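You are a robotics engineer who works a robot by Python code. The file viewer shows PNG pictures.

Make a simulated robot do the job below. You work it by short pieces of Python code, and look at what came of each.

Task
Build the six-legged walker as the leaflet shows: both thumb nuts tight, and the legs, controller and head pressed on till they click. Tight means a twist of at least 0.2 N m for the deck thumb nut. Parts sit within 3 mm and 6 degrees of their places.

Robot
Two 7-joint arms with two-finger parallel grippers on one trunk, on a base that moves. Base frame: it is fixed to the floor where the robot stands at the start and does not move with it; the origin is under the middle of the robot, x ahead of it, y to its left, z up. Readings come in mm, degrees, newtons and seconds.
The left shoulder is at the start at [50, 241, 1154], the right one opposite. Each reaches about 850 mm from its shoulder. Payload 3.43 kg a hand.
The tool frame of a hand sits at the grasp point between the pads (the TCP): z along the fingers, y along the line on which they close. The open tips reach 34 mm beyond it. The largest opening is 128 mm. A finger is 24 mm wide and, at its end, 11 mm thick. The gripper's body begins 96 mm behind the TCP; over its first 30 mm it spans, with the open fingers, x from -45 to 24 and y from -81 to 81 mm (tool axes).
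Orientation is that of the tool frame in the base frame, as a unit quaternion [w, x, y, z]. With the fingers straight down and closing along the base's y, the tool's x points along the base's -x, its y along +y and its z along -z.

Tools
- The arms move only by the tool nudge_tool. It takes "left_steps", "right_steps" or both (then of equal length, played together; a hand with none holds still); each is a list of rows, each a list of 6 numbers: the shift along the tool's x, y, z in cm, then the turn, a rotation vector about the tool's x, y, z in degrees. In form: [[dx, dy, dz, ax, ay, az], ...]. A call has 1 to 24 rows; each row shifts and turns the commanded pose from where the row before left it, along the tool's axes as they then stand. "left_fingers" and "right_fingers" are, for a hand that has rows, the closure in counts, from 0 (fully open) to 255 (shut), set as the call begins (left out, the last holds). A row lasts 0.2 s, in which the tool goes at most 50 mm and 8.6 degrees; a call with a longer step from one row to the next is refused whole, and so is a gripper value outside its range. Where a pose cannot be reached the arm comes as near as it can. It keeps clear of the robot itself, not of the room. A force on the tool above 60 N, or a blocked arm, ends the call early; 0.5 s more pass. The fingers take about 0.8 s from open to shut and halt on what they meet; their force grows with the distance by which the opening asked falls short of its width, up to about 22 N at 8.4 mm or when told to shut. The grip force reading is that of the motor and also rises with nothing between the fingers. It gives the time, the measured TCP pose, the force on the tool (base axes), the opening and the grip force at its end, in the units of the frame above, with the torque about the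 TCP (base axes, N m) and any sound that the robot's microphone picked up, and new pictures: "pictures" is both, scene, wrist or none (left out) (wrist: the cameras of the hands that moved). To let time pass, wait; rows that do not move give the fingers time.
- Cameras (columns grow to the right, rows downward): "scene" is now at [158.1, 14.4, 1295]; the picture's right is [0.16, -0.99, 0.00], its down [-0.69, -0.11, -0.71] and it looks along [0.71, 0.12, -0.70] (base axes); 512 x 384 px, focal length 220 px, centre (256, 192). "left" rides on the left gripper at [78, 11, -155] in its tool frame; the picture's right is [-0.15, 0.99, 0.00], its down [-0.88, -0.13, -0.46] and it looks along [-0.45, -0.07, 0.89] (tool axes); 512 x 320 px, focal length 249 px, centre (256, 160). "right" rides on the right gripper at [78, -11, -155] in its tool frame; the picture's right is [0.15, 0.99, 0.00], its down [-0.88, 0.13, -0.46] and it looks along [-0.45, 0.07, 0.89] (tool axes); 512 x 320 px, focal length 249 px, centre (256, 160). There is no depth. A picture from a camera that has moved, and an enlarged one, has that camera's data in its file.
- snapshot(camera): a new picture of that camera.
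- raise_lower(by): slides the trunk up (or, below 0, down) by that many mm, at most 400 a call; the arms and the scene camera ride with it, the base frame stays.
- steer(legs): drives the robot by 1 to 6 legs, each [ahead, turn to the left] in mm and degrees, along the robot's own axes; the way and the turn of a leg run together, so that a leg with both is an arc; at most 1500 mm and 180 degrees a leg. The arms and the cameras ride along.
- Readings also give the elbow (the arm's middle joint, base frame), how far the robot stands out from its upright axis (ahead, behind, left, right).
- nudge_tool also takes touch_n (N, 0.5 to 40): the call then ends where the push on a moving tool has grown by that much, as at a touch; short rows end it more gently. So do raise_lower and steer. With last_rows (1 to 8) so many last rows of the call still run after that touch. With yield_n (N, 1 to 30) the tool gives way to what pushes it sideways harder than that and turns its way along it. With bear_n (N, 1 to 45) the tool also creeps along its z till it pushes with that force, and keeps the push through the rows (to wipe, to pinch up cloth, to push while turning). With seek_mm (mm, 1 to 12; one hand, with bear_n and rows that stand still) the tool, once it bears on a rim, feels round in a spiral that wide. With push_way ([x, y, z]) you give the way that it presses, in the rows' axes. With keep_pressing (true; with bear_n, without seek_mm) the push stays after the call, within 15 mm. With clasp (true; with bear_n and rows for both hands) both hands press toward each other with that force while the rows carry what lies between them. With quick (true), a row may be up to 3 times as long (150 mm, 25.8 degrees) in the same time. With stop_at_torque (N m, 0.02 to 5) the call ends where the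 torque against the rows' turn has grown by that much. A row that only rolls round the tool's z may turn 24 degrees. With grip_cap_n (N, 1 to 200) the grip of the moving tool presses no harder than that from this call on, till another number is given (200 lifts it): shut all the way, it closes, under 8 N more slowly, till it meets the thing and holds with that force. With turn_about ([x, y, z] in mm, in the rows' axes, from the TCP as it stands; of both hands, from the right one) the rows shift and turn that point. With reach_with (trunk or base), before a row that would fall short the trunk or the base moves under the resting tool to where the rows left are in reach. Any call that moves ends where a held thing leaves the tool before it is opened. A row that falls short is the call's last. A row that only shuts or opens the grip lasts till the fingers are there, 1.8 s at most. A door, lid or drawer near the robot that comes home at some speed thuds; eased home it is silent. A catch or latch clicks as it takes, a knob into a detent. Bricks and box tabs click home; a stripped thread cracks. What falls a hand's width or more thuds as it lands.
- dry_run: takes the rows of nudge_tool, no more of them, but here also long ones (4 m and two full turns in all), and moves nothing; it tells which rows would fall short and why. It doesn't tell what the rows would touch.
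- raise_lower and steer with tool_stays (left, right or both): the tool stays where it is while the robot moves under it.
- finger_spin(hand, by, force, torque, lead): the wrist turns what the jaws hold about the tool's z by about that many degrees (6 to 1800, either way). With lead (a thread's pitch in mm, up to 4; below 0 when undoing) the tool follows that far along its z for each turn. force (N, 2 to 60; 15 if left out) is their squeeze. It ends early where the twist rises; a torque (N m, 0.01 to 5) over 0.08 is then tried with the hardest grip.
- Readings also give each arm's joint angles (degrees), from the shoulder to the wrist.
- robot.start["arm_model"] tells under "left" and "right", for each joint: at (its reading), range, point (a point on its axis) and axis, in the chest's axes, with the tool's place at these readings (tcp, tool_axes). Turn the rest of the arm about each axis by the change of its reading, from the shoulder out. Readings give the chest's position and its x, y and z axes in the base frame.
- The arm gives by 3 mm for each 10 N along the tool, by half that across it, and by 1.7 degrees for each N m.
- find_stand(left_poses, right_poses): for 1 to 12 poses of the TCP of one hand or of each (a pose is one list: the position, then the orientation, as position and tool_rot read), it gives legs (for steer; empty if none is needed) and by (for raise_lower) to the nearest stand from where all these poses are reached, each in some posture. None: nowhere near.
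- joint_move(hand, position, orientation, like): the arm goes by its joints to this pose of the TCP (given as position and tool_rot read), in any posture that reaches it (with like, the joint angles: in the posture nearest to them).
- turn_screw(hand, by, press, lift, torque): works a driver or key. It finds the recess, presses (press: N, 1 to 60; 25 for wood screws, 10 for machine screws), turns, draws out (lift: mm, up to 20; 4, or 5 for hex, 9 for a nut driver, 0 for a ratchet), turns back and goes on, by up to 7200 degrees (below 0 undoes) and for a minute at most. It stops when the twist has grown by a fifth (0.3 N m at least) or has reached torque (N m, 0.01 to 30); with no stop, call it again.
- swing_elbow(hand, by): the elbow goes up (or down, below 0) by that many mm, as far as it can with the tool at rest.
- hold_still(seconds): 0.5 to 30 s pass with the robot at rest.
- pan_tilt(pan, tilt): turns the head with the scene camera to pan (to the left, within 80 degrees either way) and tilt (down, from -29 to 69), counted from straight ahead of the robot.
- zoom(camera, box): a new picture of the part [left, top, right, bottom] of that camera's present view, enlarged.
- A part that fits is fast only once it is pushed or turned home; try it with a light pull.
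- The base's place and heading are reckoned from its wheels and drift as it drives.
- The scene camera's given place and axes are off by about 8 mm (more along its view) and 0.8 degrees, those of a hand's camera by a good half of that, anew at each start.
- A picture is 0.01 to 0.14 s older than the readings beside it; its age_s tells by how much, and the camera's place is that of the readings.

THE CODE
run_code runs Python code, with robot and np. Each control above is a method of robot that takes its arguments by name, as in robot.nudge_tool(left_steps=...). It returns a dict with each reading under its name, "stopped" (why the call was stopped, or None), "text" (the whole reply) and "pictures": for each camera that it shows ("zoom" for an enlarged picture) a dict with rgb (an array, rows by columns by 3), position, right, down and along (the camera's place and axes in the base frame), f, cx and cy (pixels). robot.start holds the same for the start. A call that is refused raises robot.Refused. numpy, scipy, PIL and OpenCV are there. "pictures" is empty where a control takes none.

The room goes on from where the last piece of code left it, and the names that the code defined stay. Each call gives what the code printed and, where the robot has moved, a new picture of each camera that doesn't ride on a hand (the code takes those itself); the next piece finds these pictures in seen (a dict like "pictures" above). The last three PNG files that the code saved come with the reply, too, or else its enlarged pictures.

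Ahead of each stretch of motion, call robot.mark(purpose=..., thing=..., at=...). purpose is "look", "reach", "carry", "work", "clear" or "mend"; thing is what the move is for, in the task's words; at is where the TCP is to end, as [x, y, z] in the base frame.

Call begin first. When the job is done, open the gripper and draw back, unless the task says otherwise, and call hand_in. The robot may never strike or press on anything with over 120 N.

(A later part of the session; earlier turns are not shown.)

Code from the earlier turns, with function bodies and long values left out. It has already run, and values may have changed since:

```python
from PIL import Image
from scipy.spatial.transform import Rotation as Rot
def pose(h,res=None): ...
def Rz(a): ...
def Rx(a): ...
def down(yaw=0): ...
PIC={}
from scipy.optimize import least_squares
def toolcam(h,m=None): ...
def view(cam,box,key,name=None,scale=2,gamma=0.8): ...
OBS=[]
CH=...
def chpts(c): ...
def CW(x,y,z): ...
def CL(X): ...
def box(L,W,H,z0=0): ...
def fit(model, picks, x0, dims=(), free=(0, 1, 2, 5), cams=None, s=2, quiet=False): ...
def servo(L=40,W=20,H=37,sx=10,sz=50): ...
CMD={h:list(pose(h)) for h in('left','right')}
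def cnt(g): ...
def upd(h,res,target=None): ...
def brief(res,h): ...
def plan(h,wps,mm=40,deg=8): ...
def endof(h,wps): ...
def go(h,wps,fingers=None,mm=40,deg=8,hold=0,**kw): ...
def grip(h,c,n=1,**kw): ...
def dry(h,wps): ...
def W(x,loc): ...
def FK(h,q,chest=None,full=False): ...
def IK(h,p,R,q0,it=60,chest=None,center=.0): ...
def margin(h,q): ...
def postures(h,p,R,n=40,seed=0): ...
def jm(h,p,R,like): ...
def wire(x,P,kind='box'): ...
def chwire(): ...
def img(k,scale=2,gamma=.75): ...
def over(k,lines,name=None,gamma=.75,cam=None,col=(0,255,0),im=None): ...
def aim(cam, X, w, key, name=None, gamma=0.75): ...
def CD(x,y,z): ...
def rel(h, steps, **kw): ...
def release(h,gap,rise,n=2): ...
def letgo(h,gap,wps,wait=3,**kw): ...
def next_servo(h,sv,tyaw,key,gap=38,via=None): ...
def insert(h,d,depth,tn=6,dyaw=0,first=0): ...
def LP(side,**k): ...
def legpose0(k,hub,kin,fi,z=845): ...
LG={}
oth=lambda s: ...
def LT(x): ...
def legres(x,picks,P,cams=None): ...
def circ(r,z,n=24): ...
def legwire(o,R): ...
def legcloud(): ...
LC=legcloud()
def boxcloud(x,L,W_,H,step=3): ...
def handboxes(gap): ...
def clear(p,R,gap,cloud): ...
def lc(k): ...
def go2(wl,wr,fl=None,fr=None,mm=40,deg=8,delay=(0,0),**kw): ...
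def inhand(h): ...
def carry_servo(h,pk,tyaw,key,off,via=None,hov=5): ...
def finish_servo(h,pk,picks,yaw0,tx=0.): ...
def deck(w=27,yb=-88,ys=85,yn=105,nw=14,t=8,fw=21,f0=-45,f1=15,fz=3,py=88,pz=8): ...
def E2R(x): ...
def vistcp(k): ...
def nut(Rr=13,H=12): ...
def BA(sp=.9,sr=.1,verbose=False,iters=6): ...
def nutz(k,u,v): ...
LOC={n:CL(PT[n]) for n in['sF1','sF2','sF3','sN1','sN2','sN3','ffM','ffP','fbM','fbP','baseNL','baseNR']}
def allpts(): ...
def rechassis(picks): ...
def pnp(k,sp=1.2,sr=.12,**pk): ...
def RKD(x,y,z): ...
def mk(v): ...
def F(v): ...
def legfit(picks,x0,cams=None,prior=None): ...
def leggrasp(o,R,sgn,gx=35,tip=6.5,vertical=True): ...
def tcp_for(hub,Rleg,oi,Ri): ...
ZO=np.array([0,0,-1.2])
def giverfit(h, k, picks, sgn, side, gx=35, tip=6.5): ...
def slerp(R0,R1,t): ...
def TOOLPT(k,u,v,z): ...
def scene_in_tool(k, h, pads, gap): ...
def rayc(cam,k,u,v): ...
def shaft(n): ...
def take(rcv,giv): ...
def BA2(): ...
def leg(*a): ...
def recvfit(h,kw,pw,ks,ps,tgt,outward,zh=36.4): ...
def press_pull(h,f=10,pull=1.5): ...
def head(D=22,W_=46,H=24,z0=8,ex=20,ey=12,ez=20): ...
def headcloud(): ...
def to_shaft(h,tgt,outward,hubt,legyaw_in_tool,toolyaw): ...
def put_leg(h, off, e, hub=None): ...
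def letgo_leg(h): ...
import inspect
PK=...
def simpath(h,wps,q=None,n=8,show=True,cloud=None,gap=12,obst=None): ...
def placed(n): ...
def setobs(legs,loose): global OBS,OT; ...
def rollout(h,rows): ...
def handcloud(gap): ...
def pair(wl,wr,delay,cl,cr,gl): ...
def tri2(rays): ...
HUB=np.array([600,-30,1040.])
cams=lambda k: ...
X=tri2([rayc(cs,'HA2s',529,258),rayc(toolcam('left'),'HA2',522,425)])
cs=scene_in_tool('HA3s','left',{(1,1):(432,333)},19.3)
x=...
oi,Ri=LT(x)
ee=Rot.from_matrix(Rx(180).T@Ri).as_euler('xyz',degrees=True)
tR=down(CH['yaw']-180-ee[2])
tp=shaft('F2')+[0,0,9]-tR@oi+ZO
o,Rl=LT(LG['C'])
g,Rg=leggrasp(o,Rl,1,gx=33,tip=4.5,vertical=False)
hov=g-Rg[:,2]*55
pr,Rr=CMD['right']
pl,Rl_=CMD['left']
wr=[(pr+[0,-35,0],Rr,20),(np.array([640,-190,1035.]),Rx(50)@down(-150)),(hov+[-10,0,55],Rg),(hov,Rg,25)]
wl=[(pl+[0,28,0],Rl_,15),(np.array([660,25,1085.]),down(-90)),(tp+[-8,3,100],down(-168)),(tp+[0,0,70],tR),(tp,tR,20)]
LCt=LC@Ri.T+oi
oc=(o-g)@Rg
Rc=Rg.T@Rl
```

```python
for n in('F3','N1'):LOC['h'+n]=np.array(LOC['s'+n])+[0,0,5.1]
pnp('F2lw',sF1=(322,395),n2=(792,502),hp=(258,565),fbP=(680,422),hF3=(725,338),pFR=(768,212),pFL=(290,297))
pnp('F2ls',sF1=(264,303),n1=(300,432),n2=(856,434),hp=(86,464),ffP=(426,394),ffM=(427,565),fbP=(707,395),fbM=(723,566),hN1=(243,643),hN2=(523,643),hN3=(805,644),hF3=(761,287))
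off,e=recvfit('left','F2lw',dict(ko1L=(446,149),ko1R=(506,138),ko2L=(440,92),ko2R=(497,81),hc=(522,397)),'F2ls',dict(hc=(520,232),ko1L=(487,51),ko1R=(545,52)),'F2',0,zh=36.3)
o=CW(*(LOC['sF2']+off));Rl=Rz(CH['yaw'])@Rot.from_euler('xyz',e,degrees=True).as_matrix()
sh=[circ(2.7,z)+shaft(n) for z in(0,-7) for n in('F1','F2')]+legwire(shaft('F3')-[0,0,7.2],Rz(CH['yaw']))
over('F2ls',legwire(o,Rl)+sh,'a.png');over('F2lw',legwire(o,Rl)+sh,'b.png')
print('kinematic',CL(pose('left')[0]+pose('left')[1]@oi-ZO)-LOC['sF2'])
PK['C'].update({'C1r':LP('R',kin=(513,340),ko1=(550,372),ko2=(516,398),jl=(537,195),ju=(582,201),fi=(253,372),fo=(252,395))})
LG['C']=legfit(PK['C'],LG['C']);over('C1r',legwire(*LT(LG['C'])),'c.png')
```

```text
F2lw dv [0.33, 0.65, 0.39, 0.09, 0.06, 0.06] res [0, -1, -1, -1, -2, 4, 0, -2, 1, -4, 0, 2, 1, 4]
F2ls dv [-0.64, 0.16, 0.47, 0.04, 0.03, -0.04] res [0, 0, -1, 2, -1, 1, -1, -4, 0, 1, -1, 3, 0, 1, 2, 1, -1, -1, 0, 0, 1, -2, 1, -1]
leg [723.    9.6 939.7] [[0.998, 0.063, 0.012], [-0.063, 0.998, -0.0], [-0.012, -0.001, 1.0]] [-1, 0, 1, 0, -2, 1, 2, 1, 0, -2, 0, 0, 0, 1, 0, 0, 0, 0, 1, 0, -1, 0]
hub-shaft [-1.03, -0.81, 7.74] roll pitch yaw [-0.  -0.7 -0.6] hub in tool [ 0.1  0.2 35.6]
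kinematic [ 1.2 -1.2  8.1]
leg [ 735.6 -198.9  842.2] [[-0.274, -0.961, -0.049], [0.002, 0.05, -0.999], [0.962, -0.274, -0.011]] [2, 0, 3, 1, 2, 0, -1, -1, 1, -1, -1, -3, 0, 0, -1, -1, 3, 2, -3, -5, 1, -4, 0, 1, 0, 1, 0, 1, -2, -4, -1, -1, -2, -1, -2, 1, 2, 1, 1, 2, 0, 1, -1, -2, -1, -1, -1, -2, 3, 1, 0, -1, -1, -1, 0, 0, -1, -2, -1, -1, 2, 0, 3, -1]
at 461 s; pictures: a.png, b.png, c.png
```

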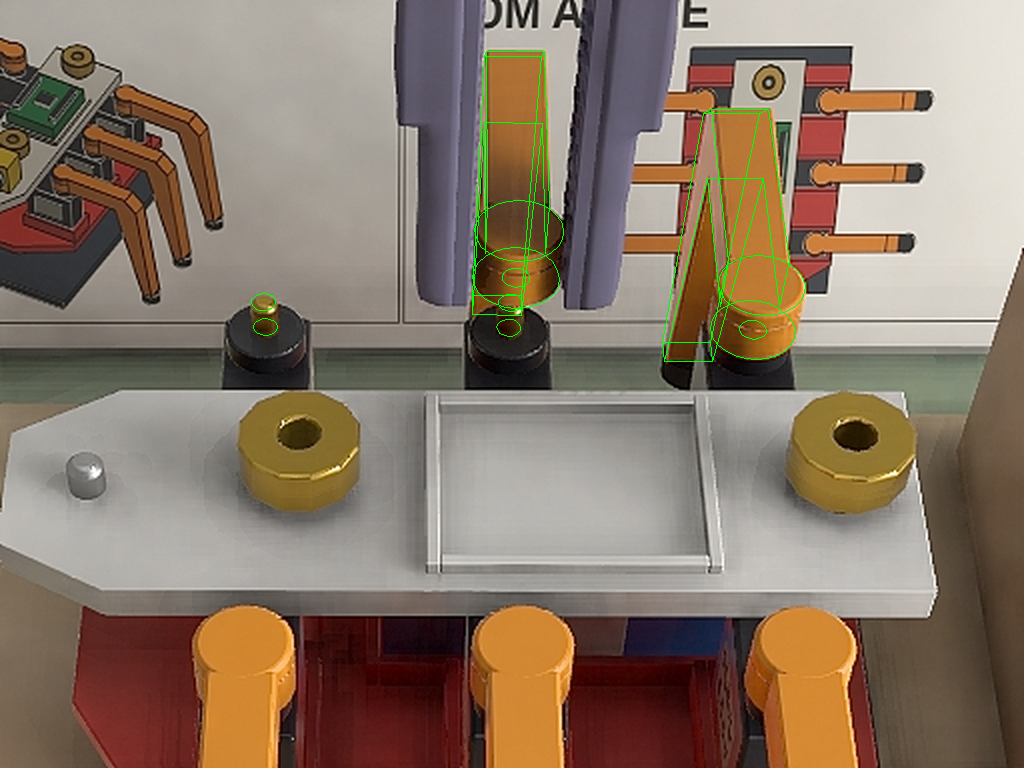

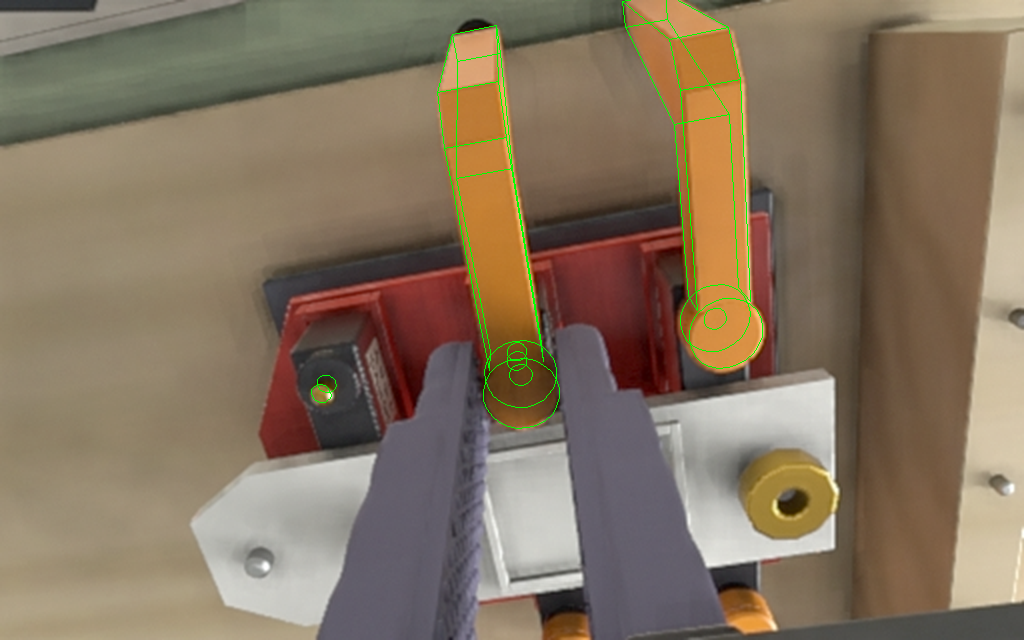

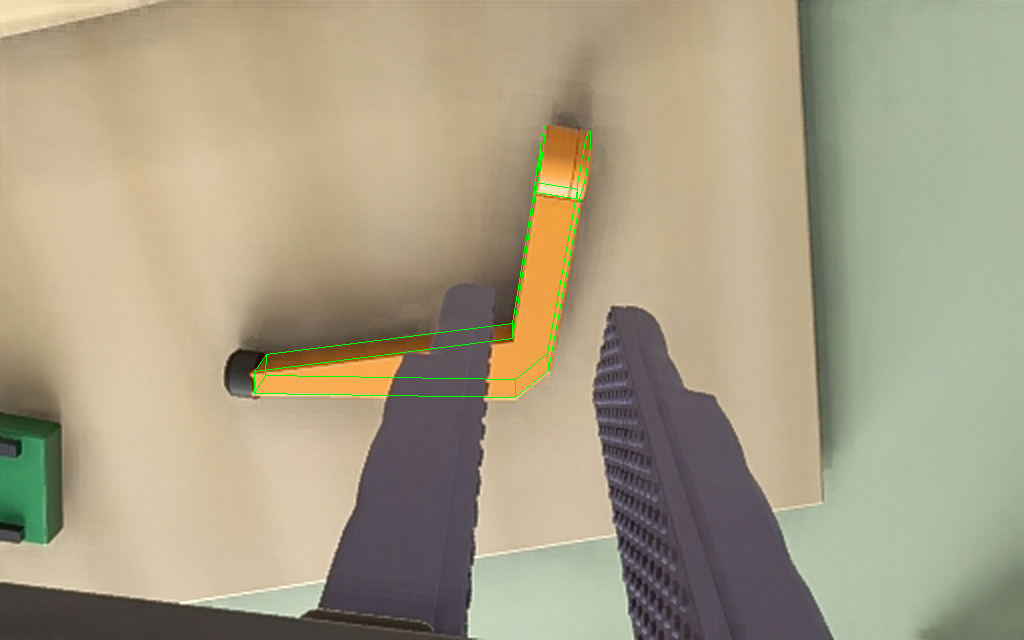

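```python
off[0]=-.7
res=put_leg('left',off,e)
aim('scene',CW(25,0,40),110,'F2ls2')
over('F2ls2',legwire(shaft('F2')-[0,0,7.2],Rz(CH['yaw']))+legwire(shaft('F3')-[0,0,7.2],Rz(CH['yaw'])),'a.png')
```

```text
left t 463.1 p [725.5  10.4 959.6] yaw -177.0 z [-0.0, 0.002, -1.0] F [-0.1, -0.5, -0.3] T [-0.01, -0.02, 0.03] gap 19.3 gf 22.3 STOP stopped in row 5 (left hand): the force on the tool changed by as much as was asked; the commanded pose now lies on the row's line, as far along as the tool got
   q [94.8, 7.4, -89.0, 67.9, 93.8, -93.4, -116.4] cz 1150.8 ["left joints allow a turn about the tool's z of: [50.0, -290.0]", 'heard: snap', "stopped in row 5 (left hand): the force on the tool changed by as much as was asked; the commanded pose now lies on the row's line, as far along as the tool got"]
moved [  1.1  -0.  -16.1] local [52.2 -0.3 66.7]
at 463 s; pictures: scene, a.png
```

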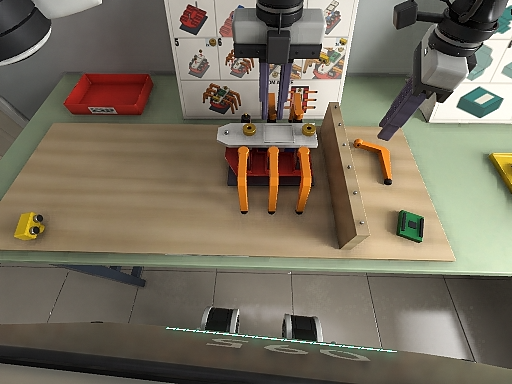

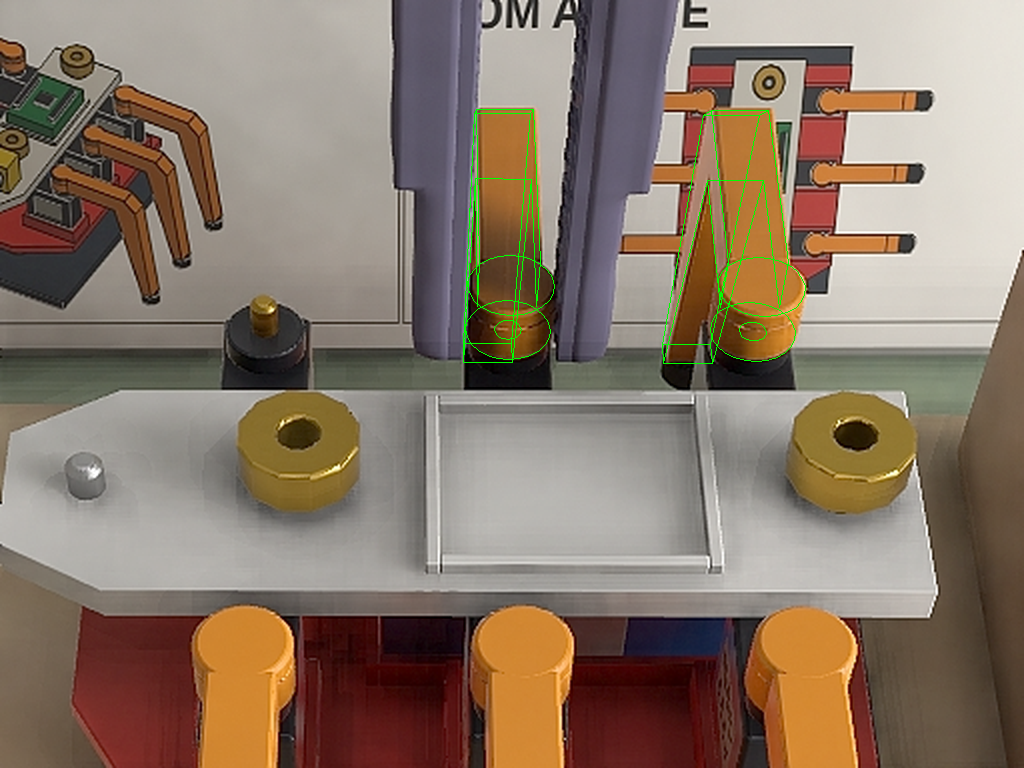

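```python
letgo_leg('left')
o,Rl=LT(LG['C']);g,Rg=leggrasp(o,Rl,1,gx=33,tip=4.5,vertical=False);print(g,clear(g,Rg,26,lc('C')))
robot.mark(purpose='reach',thing='leg',at=(g+ZO).tolist())
res=go('right',[(g+ZO-Rg[:,2]*18,Rg,14),(g+ZO,Rg,6)],touch_n=4)
view('right',[156,70,356,195],'C2r','a.png')
aim('scene',g+Rg[:,2]*30+[-20,0,0],80,'C2s','b.png')
```

```text
left t 463.9 p [725.5  10.4 959.5] yaw -177.0 z [-0.0, 0.002, -1.0] F [-0.5, 0.7, 0.3] T [0.0, 0.01, 0.03] gap 34.3 gf 0.1  
   q [94.8, 7.3, -89.0, 67.9, 93.7, -93.4, -116.4] cz 1150.9 ["left joints allow a turn about the tool's z of: [50.0, -290.0]"]
[ 732.3 -233.7  870. ] 5.8
   err [-0.3  0.9 -0.1] [0.34, -0.31, 0.26]
right t 466.6 p [ 732.  -232.8  868.7] yaw -105.6 z [0.008, 0.056, -0.998] F [-0.3, -0.2, -0.3] T [0.01, 0.0, 0.0] gap 25.8 gf 0.1  
   q [74.5, 41.0, -74.7, 84.1, -100.0, 91.2, -32.9] cz 1150.9 ["right joints allow a turn about the tool's z of: [210.0, -140.0]"]
at 467 s; pictures: scene, a.png, b.png
```

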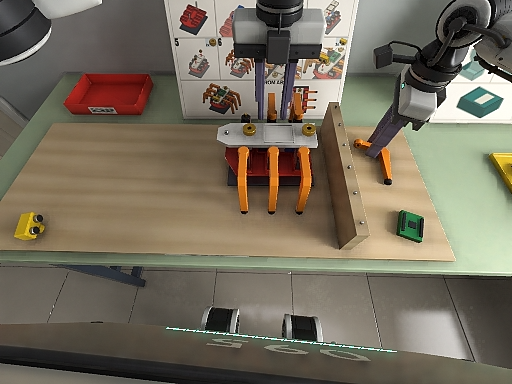

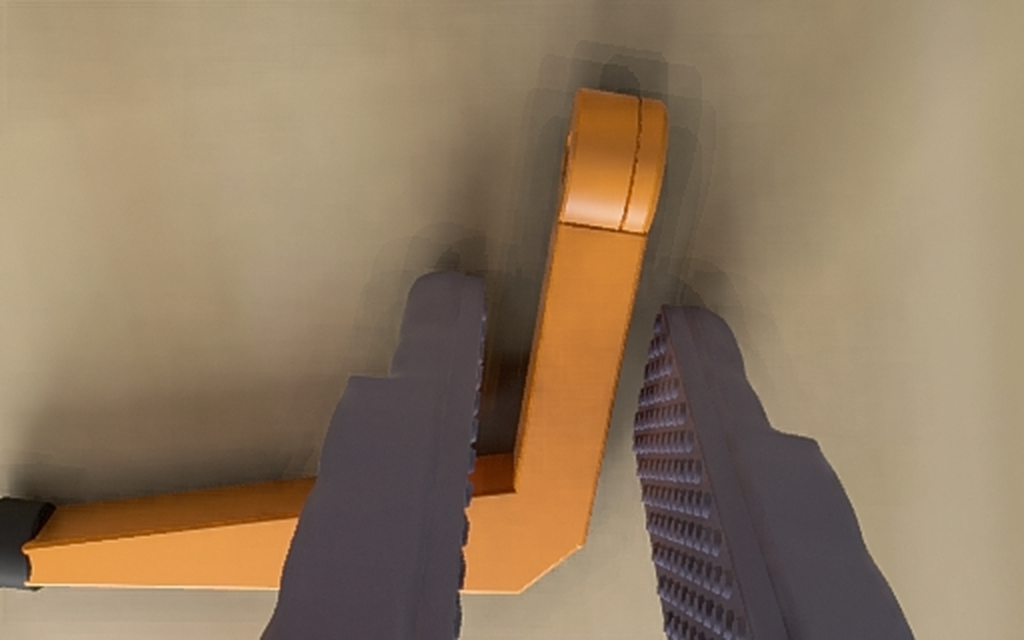

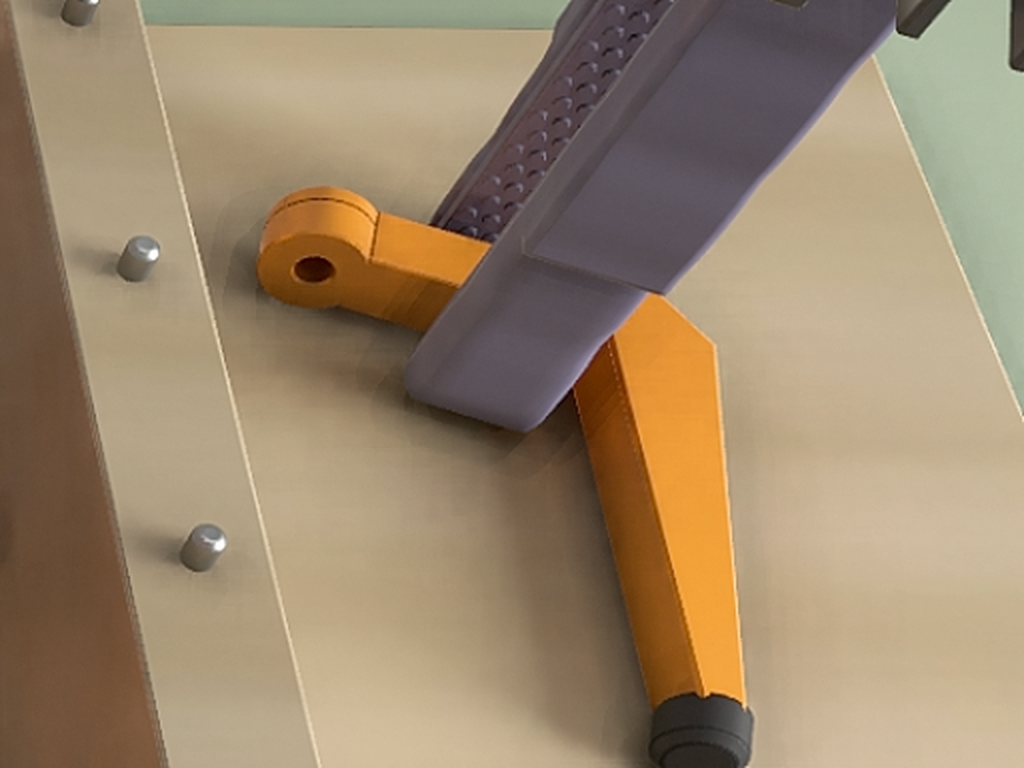

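```python
res=grip('right',255)
view('right',[156,70,356,195],'C3r','a.png')
```

```text
right t 467.4 p [ 732.3 -232.5  868.5] yaw -105.6 z [-0.002, 0.056, -0.998] F [0.1, 0.1, -0.2] T [-0.02, -0.02, 0.05] gap 12.2 gf 21.7  
   q [74.5, 40.6, -74.7, 83.4, -99.7, 91.6, -33.2] cz 1150.9 ["right joints allow a turn about the tool's z of: [210.0, -140.0]"]
at 467 s; pictures: scene, a.png
```

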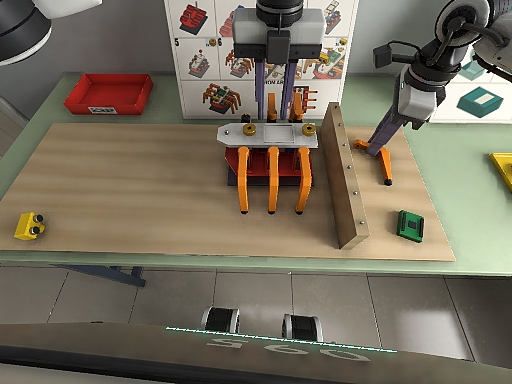

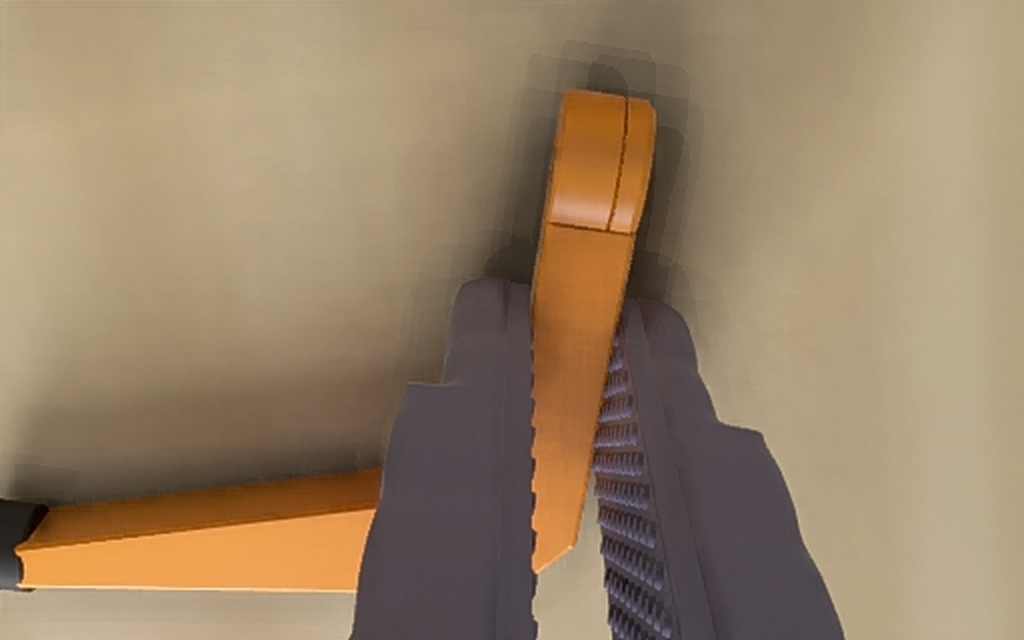

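```python
oi,Ri=giverfit('right','C3r',LP('R',jl=(548,222),ju=(635,234),ko1=(573,547),fi=(18,550),fo=(21,586)),1,'R',gx=33,tip=4.5)
print(oi,Ri);LCt=LC@Ri.T+oi
HUB=np.array([600,-30,1048.]);hp_,hR=tcp_for(HUB,Rz(0),oi,Ri);print(hp_,hR)
setobs(['N3','N2','N1','F3','F2'],'')
p,R=CMD['right'];pl,Rl_=CMD['left']
wr=[(p+[0,0,25],R,13),(p+[-10,0,130],Rx(8)@down(-95)),(np.array([680,-190,1050.]),Rx(45)@down(-50)),(np.array([640,-120,1056.]),Rx(80)@down(-10)),(hp_,hR)]
simpath('right',wr,cloud=LCt,obst=OBS);dry('right',wr)
wl=[(pl+[0,0,35],Rl_,20),(np.array([660,25,1110.]),down(-179)),(HUB+[0,0,80],down(-180),25)]
simpath('left',wl);dry('left',wl)
nl,nr=len(plan('left',wl)),len(plan('right',wr));dl=(nr-nl-4,0);print(nl,nr);pair(wl,wr,dl,None,LCt,34)
```

```text
giver [-0.1 -0.1 -0.5 -0.1] [0, 0, -1, 0, 1, 0, 1, -2, -1, 1, 0, 0, -1, 0]
[32.9 -6.3 29. ] [[-1. -0.  0.]
 [ 0.  0.  1.]
 [-0.  1.  0.]]
[ 633.   -59.  1054.3] [[-1.  0. -0.]
 [-0.  0.  1.]
 [ 0.  1.  0.]]
right [91.0, 41.0, -96.0, 84.0, -87.0, 83.0, -32.0] err 0.0 elbow [496.0, -432.0, 1156.0] margin 32 hand clr 73.3 load clr 49.9
right [104.0, 44.0, -97.0, 84.0, -74.0, 89.0, -45.0] err 0.0 elbow [480.0, -443.0, 1208.0] margin 26 hand clr 74.2 load clr 48.2
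right [88.0, 60.0, -75.0, 93.0, -53.0, 77.0, -97.0] err 0.0 elbow [423.0, -500.0, 1152.0] margin 38 hand clr 89.2 load clr 74.4
right [33.0, 46.0, -20.0, 104.0, -55.0, 71.0, -139.0] err 0.0 elbow [385.0, -459.0, 978.0] margin 33 hand clr 88.9 load clr 27.7
right [24.0, 23.0, -9.0, 106.0, -69.0, 76.0, -145.0] err 0.0 elbow [384.0, -361.0, 900.0] margin 27 hand clr 58.4 load clr 13.6
every row is in reach
left [101.0, 7.0, -93.0, 66.0, 100.0, -93.0, -118.0] err 0.0 elbow [556.0, 257.0, 1211.0] margin 22 hand clr 1000000000.0 load clr 1000000000.0
left [116.0, 12.0, -92.0, 77.0, 115.0, -99.0, -112.0] err 0.0 elbow [526.0, 288.0, 1290.0] margin 16 hand clr 1000000000.0 load clr 1000000000.0
left [120.0, 6.0, -89.0, 81.0, 119.0, -99.0, -102.0] err 0.0 elbow [520.0, 254.0, 1309.0] margin 16 hand clr 1000000000.0 load clr 1000000000.0
every row is in reach
10 22
22 rows; hand-hand [58, 58, 60, 64, 69, 78, 85, 93, 98, 104, 117, 131, 133, 130, 109, 88, 69, 52, 45, 40, 27, 21]
at 467 s; pictures: scene
```

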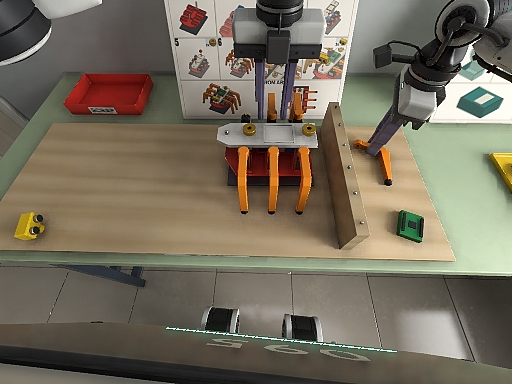

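```python
dl=(nr-nl-2,0);pair(wl,wr,dl,None,LCt,34)
robot.mark(purpose='carry',thing='leg',at=hp_.tolist())
res=go2(wl,wr,delay=dl)
view('left',[156,30,356,155],'HC1','a.png')
aim('scene',HUB+[10,0,15],130,'HC1s','b.png')
view('right',[106,40,406,227.5],'HC1r','c.png')
```

```text
22 rows; hand-hand [58, 58, 60, 64, 69, 78, 85, 93, 96, 87, 86, 88, 99, 115, 116, 112, 91, 71, 53, 40, 27, 21]
   err [-1.  -0.3  2.1] [0.23, -0.11, 0.34]
left t 472.3 p [ 599.   -30.3 1130.1] yaw -179.7 z [0.002, 0.004, -1.0] F [0.5, 0.9, -0.3] T [-0.01, 0.01, 0.06] gap 34.3 gf 0.1  
   q [116.6, 5.8, -83.5, 81.1, 115.2, -102.4, -100.0] cz 1152.4 ["left joints allow a turn about the tool's z of: [70.0, -300.0]", "right joints allow a turn about the tool's z of: [360.0, -30.0]"]
   err [ 0.4 -0.2  2.4] [0.49, 0.16, -0.47]
right t 472.3 p [ 633.4  -59.2 1056.7] yaw -161.7 z [0.006, 1.0, 0.008] F [0.6, 0.3, -0.1] T [-0.03, 0.03, 0.03] gap 12.2 gf 22.0  
   q [32.2, 44.1, -30.8, 106.8, -47.3, 55.9, -157.2] cz 1152.4 ["left joints allow a turn about the tool's z of: [70.0, -300.0]", "right joints allow a turn about the tool's z of: [360.0, -30.0]"]
at 472 s; pictures: scene, a.png, b.png, c.png
```

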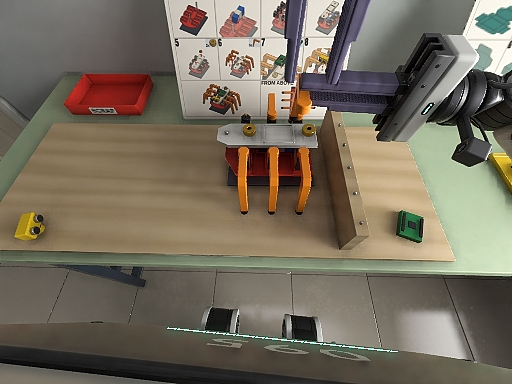

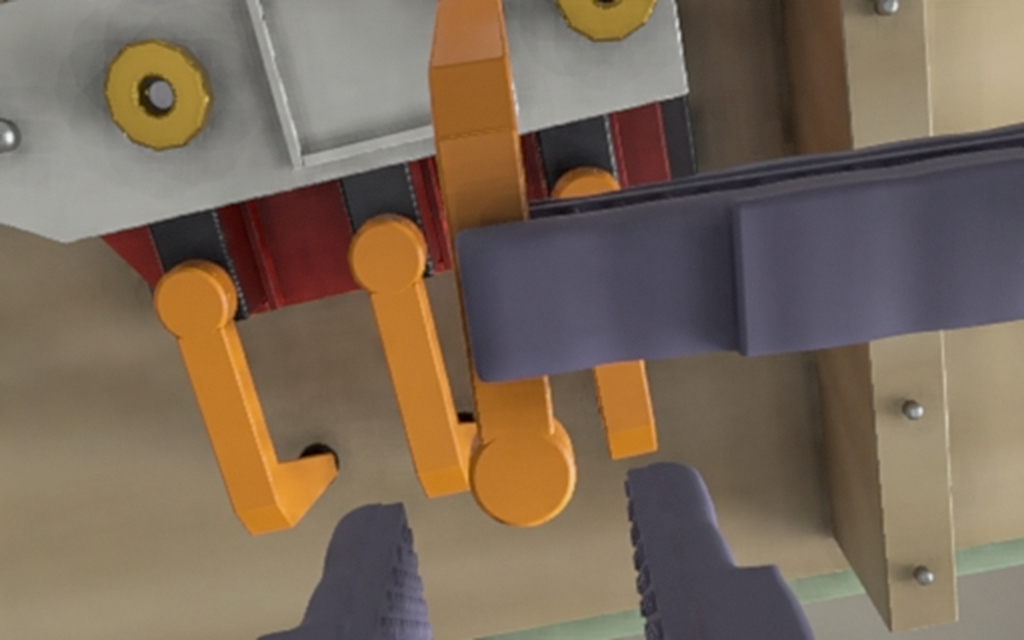

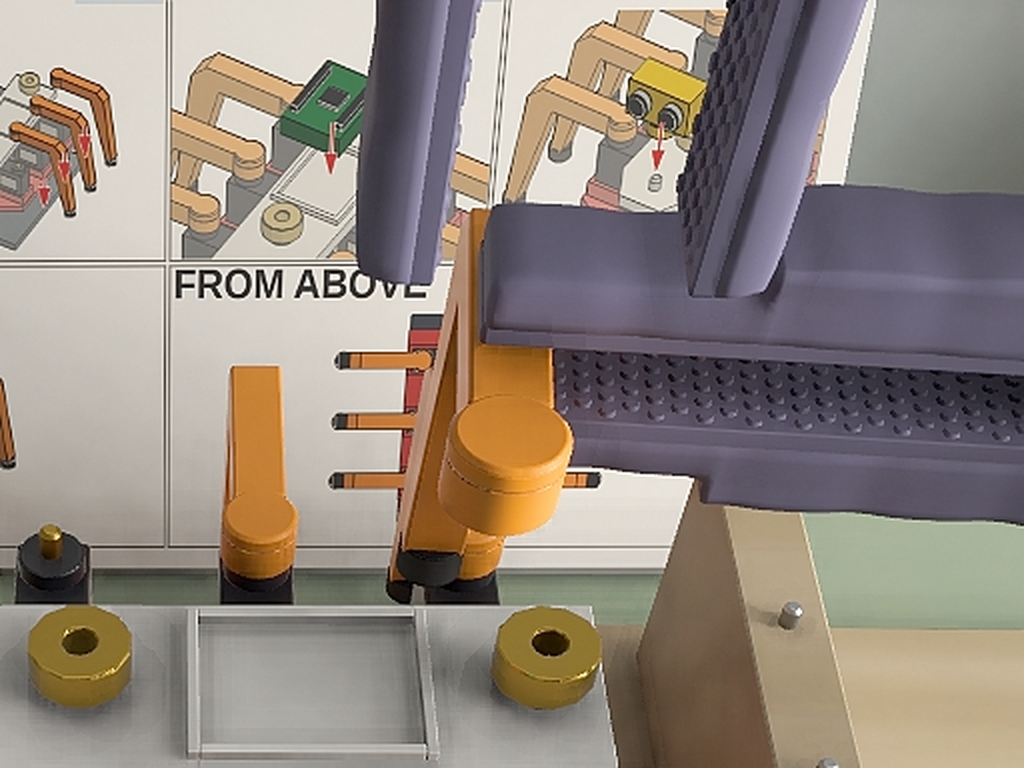

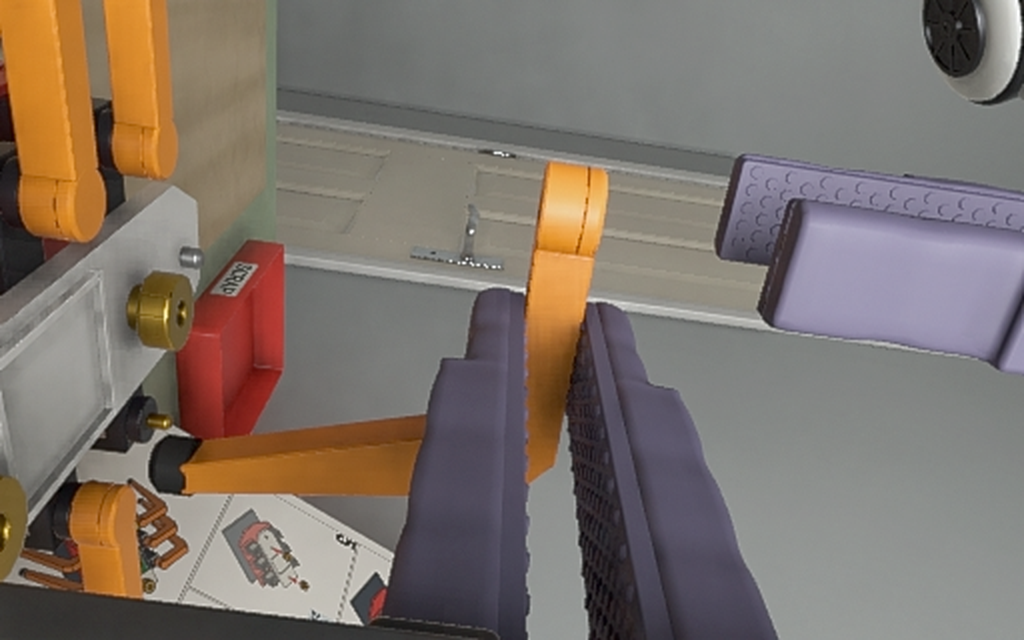

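```python
cs=scene_in_tool('HC1s','left',{(-1,-1):(431,284),(-1,1):(693,296)},34.3)
cams=lambda k:cs if k=='HC1s' else toolcam('left')
X=tri2([rayc(cs,'HC1s',513,434),rayc(toolcam('left'),'HC1',523,481)])
x=legfit({'HC1':dict(hc=(523,481),ko1L=(436,140),ko1R=(514,128),ko2L=(430,68),ko2R=(505,56)),'HC1s':dict(hc=(513,434),ko1L=(471,210))},np.r_[X+[0,0,12.4],Rot.from_matrix(Rx(180)).as_rotvec()],cams=cams,prior=(np.array([2,2,2.]),np.array([1,2,5.])))
ee=Rot.from_matrix(Rx(180).T@LT(x)[1]).as_euler('xyz',degrees=True);print(ee)
hbv=(x[:3]+X+[0,0,12.4])/2
p,R=CMD['left'];tg=p+R@(hbv-[0,0,36]);print(tg)
if np.abs(ee).max()<2 and np.abs(hbv[:2]).max()<5 and 75<hbv[2]<84:
    robot.mark(purpose='reach',thing='leg',at=tg.tolist())
    res=go('left',[(tg+[0,0,25],R,20),(tg,R,13)])
    view('left',[156,60,356,185],'HC2','a.png')
    aim('scene',HUB+[5,0,5],100,'HC2s','b.png')
```

```text
scene shift [ 1.  -0.3 -0.3] [5.0, -0.0, -5.0, -1.0]
pt [ 0.9 -0.2 67.7] [0.1 0.1]
leg [ 1.4 -0.1 80.4] [[1.0, 0.017, 0.003], [0.017, -1.0, 0.003], [0.004, -0.003, -1.0]] [-1, -3, -1, 0, 1, 0, -2, 1, 2, 1, 0, 0, 1, 0, 1, 0, 0, 0, 0, 0]
[-0.2  0.2 -1. ]
[ 600.6  -29.9 1084.8]
   err [ 0.5 -0.3 -1.2] [0.11, -0.06, 0.17]
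left t 473.3 p [ 601.1  -30.2 1083.6] yaw -179.7 z [0.002, 0.004, -1.0] F [0.1, 0.2, -0.1] T [0.0, 0.02, 0.02] gap 34.3 gf 0.1  
   q [113.1, 7.0, -86.4, 86.1, 112.6, -97.6, -98.4] cz 1150.9 ["left joints allow a turn about the tool's z of: [70.0, -300.0]"]
at 473 s; pictures: scene, a.png, b.png
```

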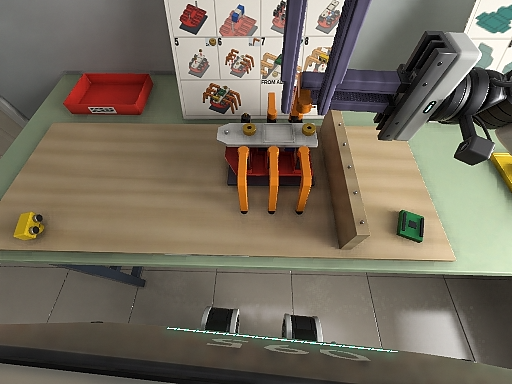

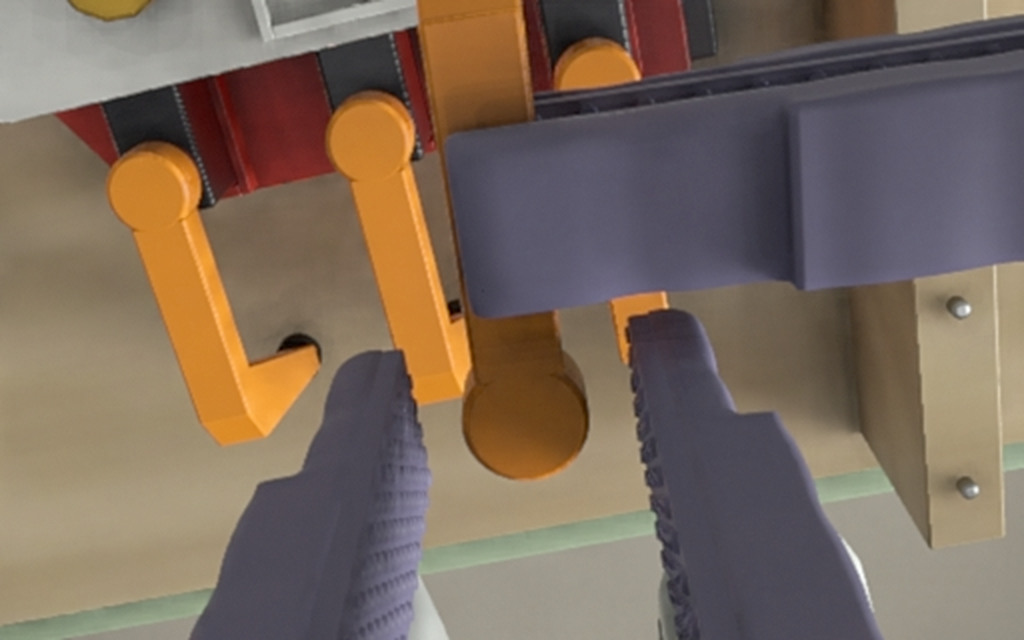

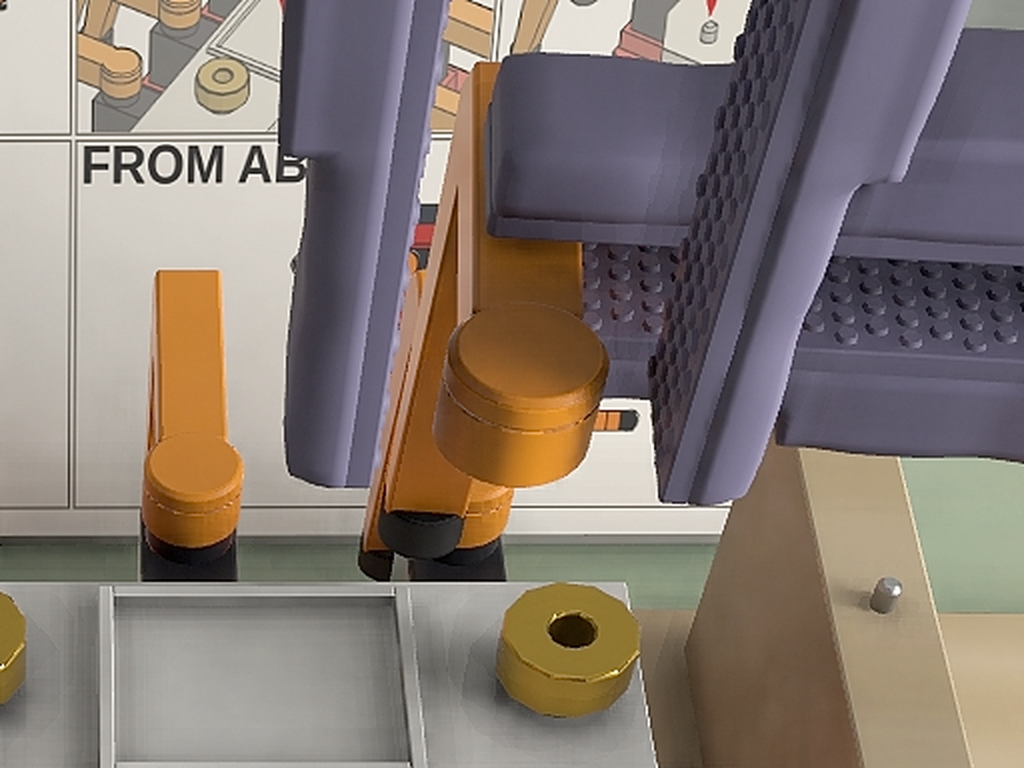

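```python
cs=scene_in_tool('HC2s','left',{(-1,-1):(368,488),(-1,1):(663,502)},34.3)
X=tri2([rayc(cs,'HC2s',528,353),rayc(toolcam('left'),'HC2',526,425)]);print(TOOLPT('HC2',526,425,23.6))
if abs(X[1])<1.5 and abs(X[0])<2.5 and 21<X[2]<26:
    robot.mark(purpose='reach',thing='leg',at=CMD['left'][0].tolist())
    res=take('left','right')
    view('left',[156,30,356,155],'HC3','a.png')
    aim('scene',HUB+[15,0,0],110,'HC3s','b.png')
    aim('scene',[537,-273,840],56,'K0','c.png')
```

```text
scene shift [ 1.1 -0.5  0.1] [6.0, -1.0, -7.0, -0.0]
pt [ 0.5 -0.1 22.7] [0.1 0.1]
[ 0.1 -0.  23.6]
left t 474.0 p [ 601.2  -30.2 1083.6] yaw 179.9 z [0.0, 0.002, -1.0] F [-0.3, 0.3, 0.6] T [0.01, 0.03, 0.02] gap 19.4 gf 22.1  
   q [113.1, 7.1, -86.3, 86.2, 112.5, -97.7, -98.9] cz 1150.9 ["left joints allow a turn about the tool's z of: [70.0, -300.0]"]
right t 474.8 p [ 633.5  -59.6 1056.6] yaw -146.5 z [0.006, 1.0, 0.008] F [-0.3, 0.4, -0.3] T [0.0, 0.01, -0.01] gap 26.1 gf 0.1  
   q [32.5, 44.3, -30.8, 106.8, -47.3, 56.0, -156.7] cz 1150.9 ["right joints allow a turn about the tool's z of: [360.0, -30.0]"]
at 475 s; pictures: scene, a.png, b.png, c.png
```

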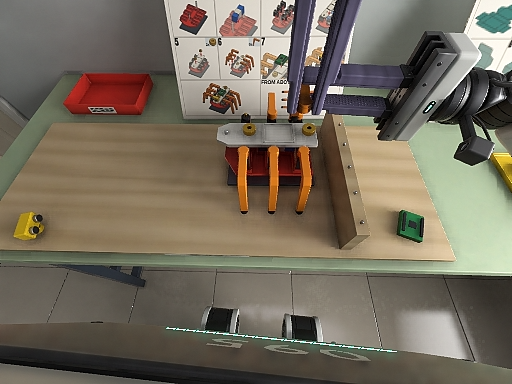

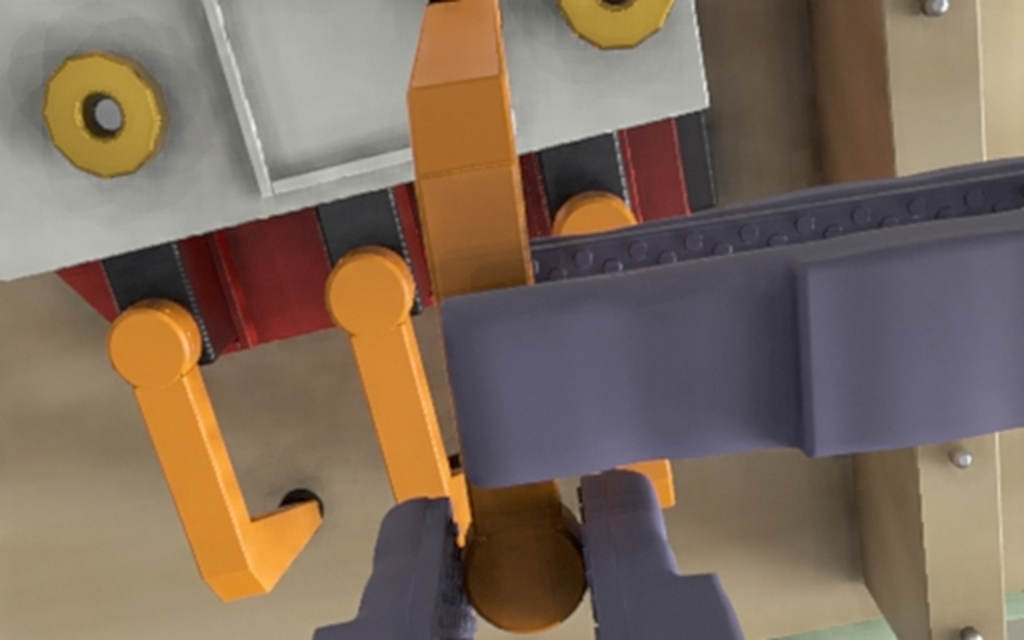

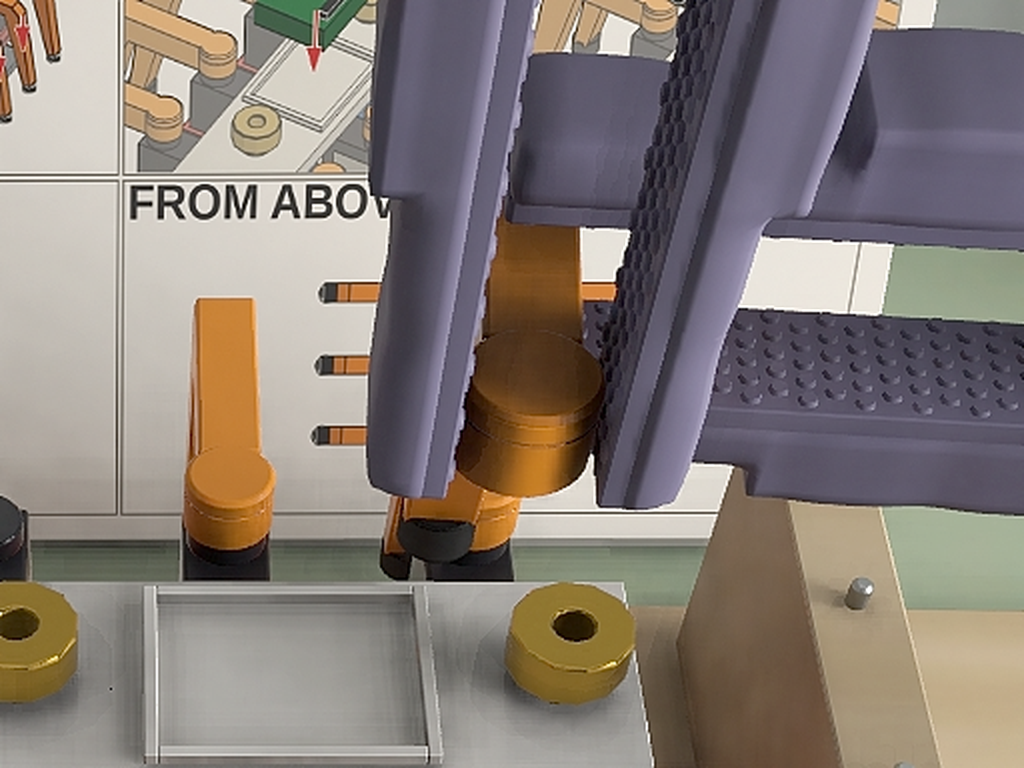

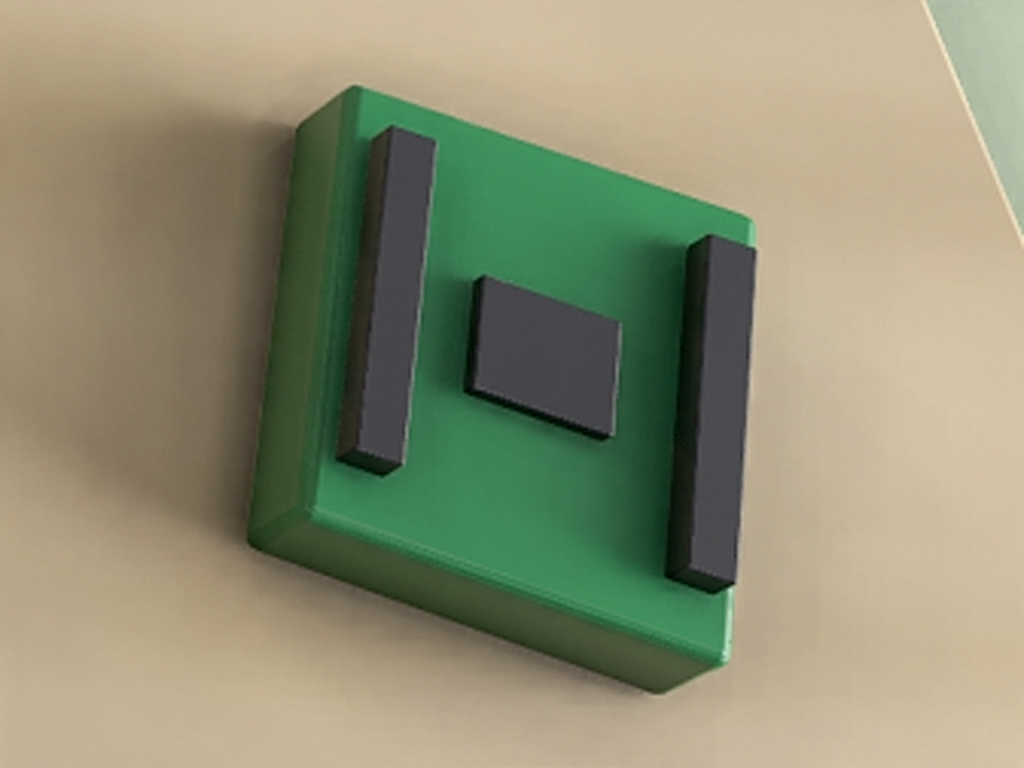

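```python
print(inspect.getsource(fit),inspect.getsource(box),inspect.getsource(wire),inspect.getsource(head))
def ctl(L,Wd,H,sl,si,so,sh,cx,cy,chh):
    P={}
    for n,(a,b) in dict(FL=(1,1),FR=(1,-1),NR=(-1,-1),NL=(-1,1)).items():
        P['t'+n]=(a*L/2,b*Wd/2,H);P['b'+n]=(a*L/2,b*Wd/2,0);P['c'+n]=(a*cx/2,b*cy/2,H+chh)
        P['o'+n]=(a*sl/2,b*so,H+sh);P['i'+n]=(a*sl/2,b*si,H+sh);P['ob'+n]=(a*sl/2,b*so,H);P['ib'+n]=(a*sl/2,b*si,H)
    return P
def ctlwire(o,R):
    P=ctl(*KD);q=['FL','FR','NR','NL','FL']
    L=[[P[a+n] for n in q] for a in 'tbc']+[[P['t'+n],P['b'+n]] for n in q[:4]]+[[P['oF'+s],P['iF'+s],P['iN'+s],P['oN'+s],P['oF'+s]] for s in 'LR']
    return [np.array(l,float)@R.T+o for l in L]
KP={'K0':dict(tFL=(355,83),tFR=(755,215),tNR=(730,664),tNL=(313,515),bFL=(296,126),bNL=(247,542),bNR=(657,697),oFL=(392,126),iFL=(435,141),iNL=(402,465),oNL=(357,449),iFR=(709,235),oFR=(756,249),oNR=(734,583),iNR=(688,566),cFL=(484,276),cFR=(620,323),cNR=(613,433),cNL=(474,386),obNL=(336,458),ibNR=(666,576))}
def kfit(v):return legres(np.r_[v[0],v[1],833,0,0,np.radians(v[2])],KP,ctl(*v[3:]))
so=least_squares(kfit,[537,-273,-19,53,42,12,42,14,19,4,14,14,2],loss='soft_l1',f_scale=3);print(so.x,so.fun.round().tolist())
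KD=so.x[3:];KX=np.r_[so.x[:2],833,0,0,np.radians(so.x[2])]
over('K0',ctlwire(*LT(KX)),'a.png')
view('scene',[255,35,305,72.5],'LF7','b.png')
print([k for k in PIC if k.startswith('z') or k.startswith('LF')])
Image.fromarray(PIC['LF1']['rgb']).crop((270,205,380,287)).resize((990,738),Image.LANCZOS).save('c.png')
```

```text
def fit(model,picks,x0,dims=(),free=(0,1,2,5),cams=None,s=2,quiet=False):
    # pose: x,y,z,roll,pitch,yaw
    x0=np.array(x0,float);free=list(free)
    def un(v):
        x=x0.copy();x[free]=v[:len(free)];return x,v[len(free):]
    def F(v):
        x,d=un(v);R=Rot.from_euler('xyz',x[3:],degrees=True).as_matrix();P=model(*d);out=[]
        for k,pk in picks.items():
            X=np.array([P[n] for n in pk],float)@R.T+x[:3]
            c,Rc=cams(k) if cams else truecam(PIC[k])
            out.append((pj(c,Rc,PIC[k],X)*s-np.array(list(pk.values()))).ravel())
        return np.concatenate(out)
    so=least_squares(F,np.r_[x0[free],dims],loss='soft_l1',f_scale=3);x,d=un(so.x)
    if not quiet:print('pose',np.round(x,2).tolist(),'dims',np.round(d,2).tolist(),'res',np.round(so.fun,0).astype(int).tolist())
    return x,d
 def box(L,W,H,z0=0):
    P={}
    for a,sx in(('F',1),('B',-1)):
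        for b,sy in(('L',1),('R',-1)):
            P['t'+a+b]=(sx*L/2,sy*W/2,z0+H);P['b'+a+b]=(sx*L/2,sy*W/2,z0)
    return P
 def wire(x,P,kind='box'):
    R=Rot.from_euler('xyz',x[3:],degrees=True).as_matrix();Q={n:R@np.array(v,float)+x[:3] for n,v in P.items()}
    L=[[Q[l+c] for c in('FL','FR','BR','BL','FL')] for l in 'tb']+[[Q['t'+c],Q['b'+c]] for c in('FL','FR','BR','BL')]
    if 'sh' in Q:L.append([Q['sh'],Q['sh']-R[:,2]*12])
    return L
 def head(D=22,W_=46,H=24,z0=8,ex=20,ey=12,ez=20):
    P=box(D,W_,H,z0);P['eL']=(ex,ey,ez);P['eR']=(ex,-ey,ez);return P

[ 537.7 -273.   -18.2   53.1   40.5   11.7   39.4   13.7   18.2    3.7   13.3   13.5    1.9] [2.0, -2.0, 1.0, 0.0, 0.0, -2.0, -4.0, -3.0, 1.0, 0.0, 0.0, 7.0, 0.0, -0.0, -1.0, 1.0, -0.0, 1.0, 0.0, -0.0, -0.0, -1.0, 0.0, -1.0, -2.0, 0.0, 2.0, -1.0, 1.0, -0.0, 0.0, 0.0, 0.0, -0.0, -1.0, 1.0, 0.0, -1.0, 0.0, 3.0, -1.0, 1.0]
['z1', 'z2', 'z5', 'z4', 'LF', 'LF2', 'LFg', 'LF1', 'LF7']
at 475 s; pictures: a.png, b.png, c.png
```

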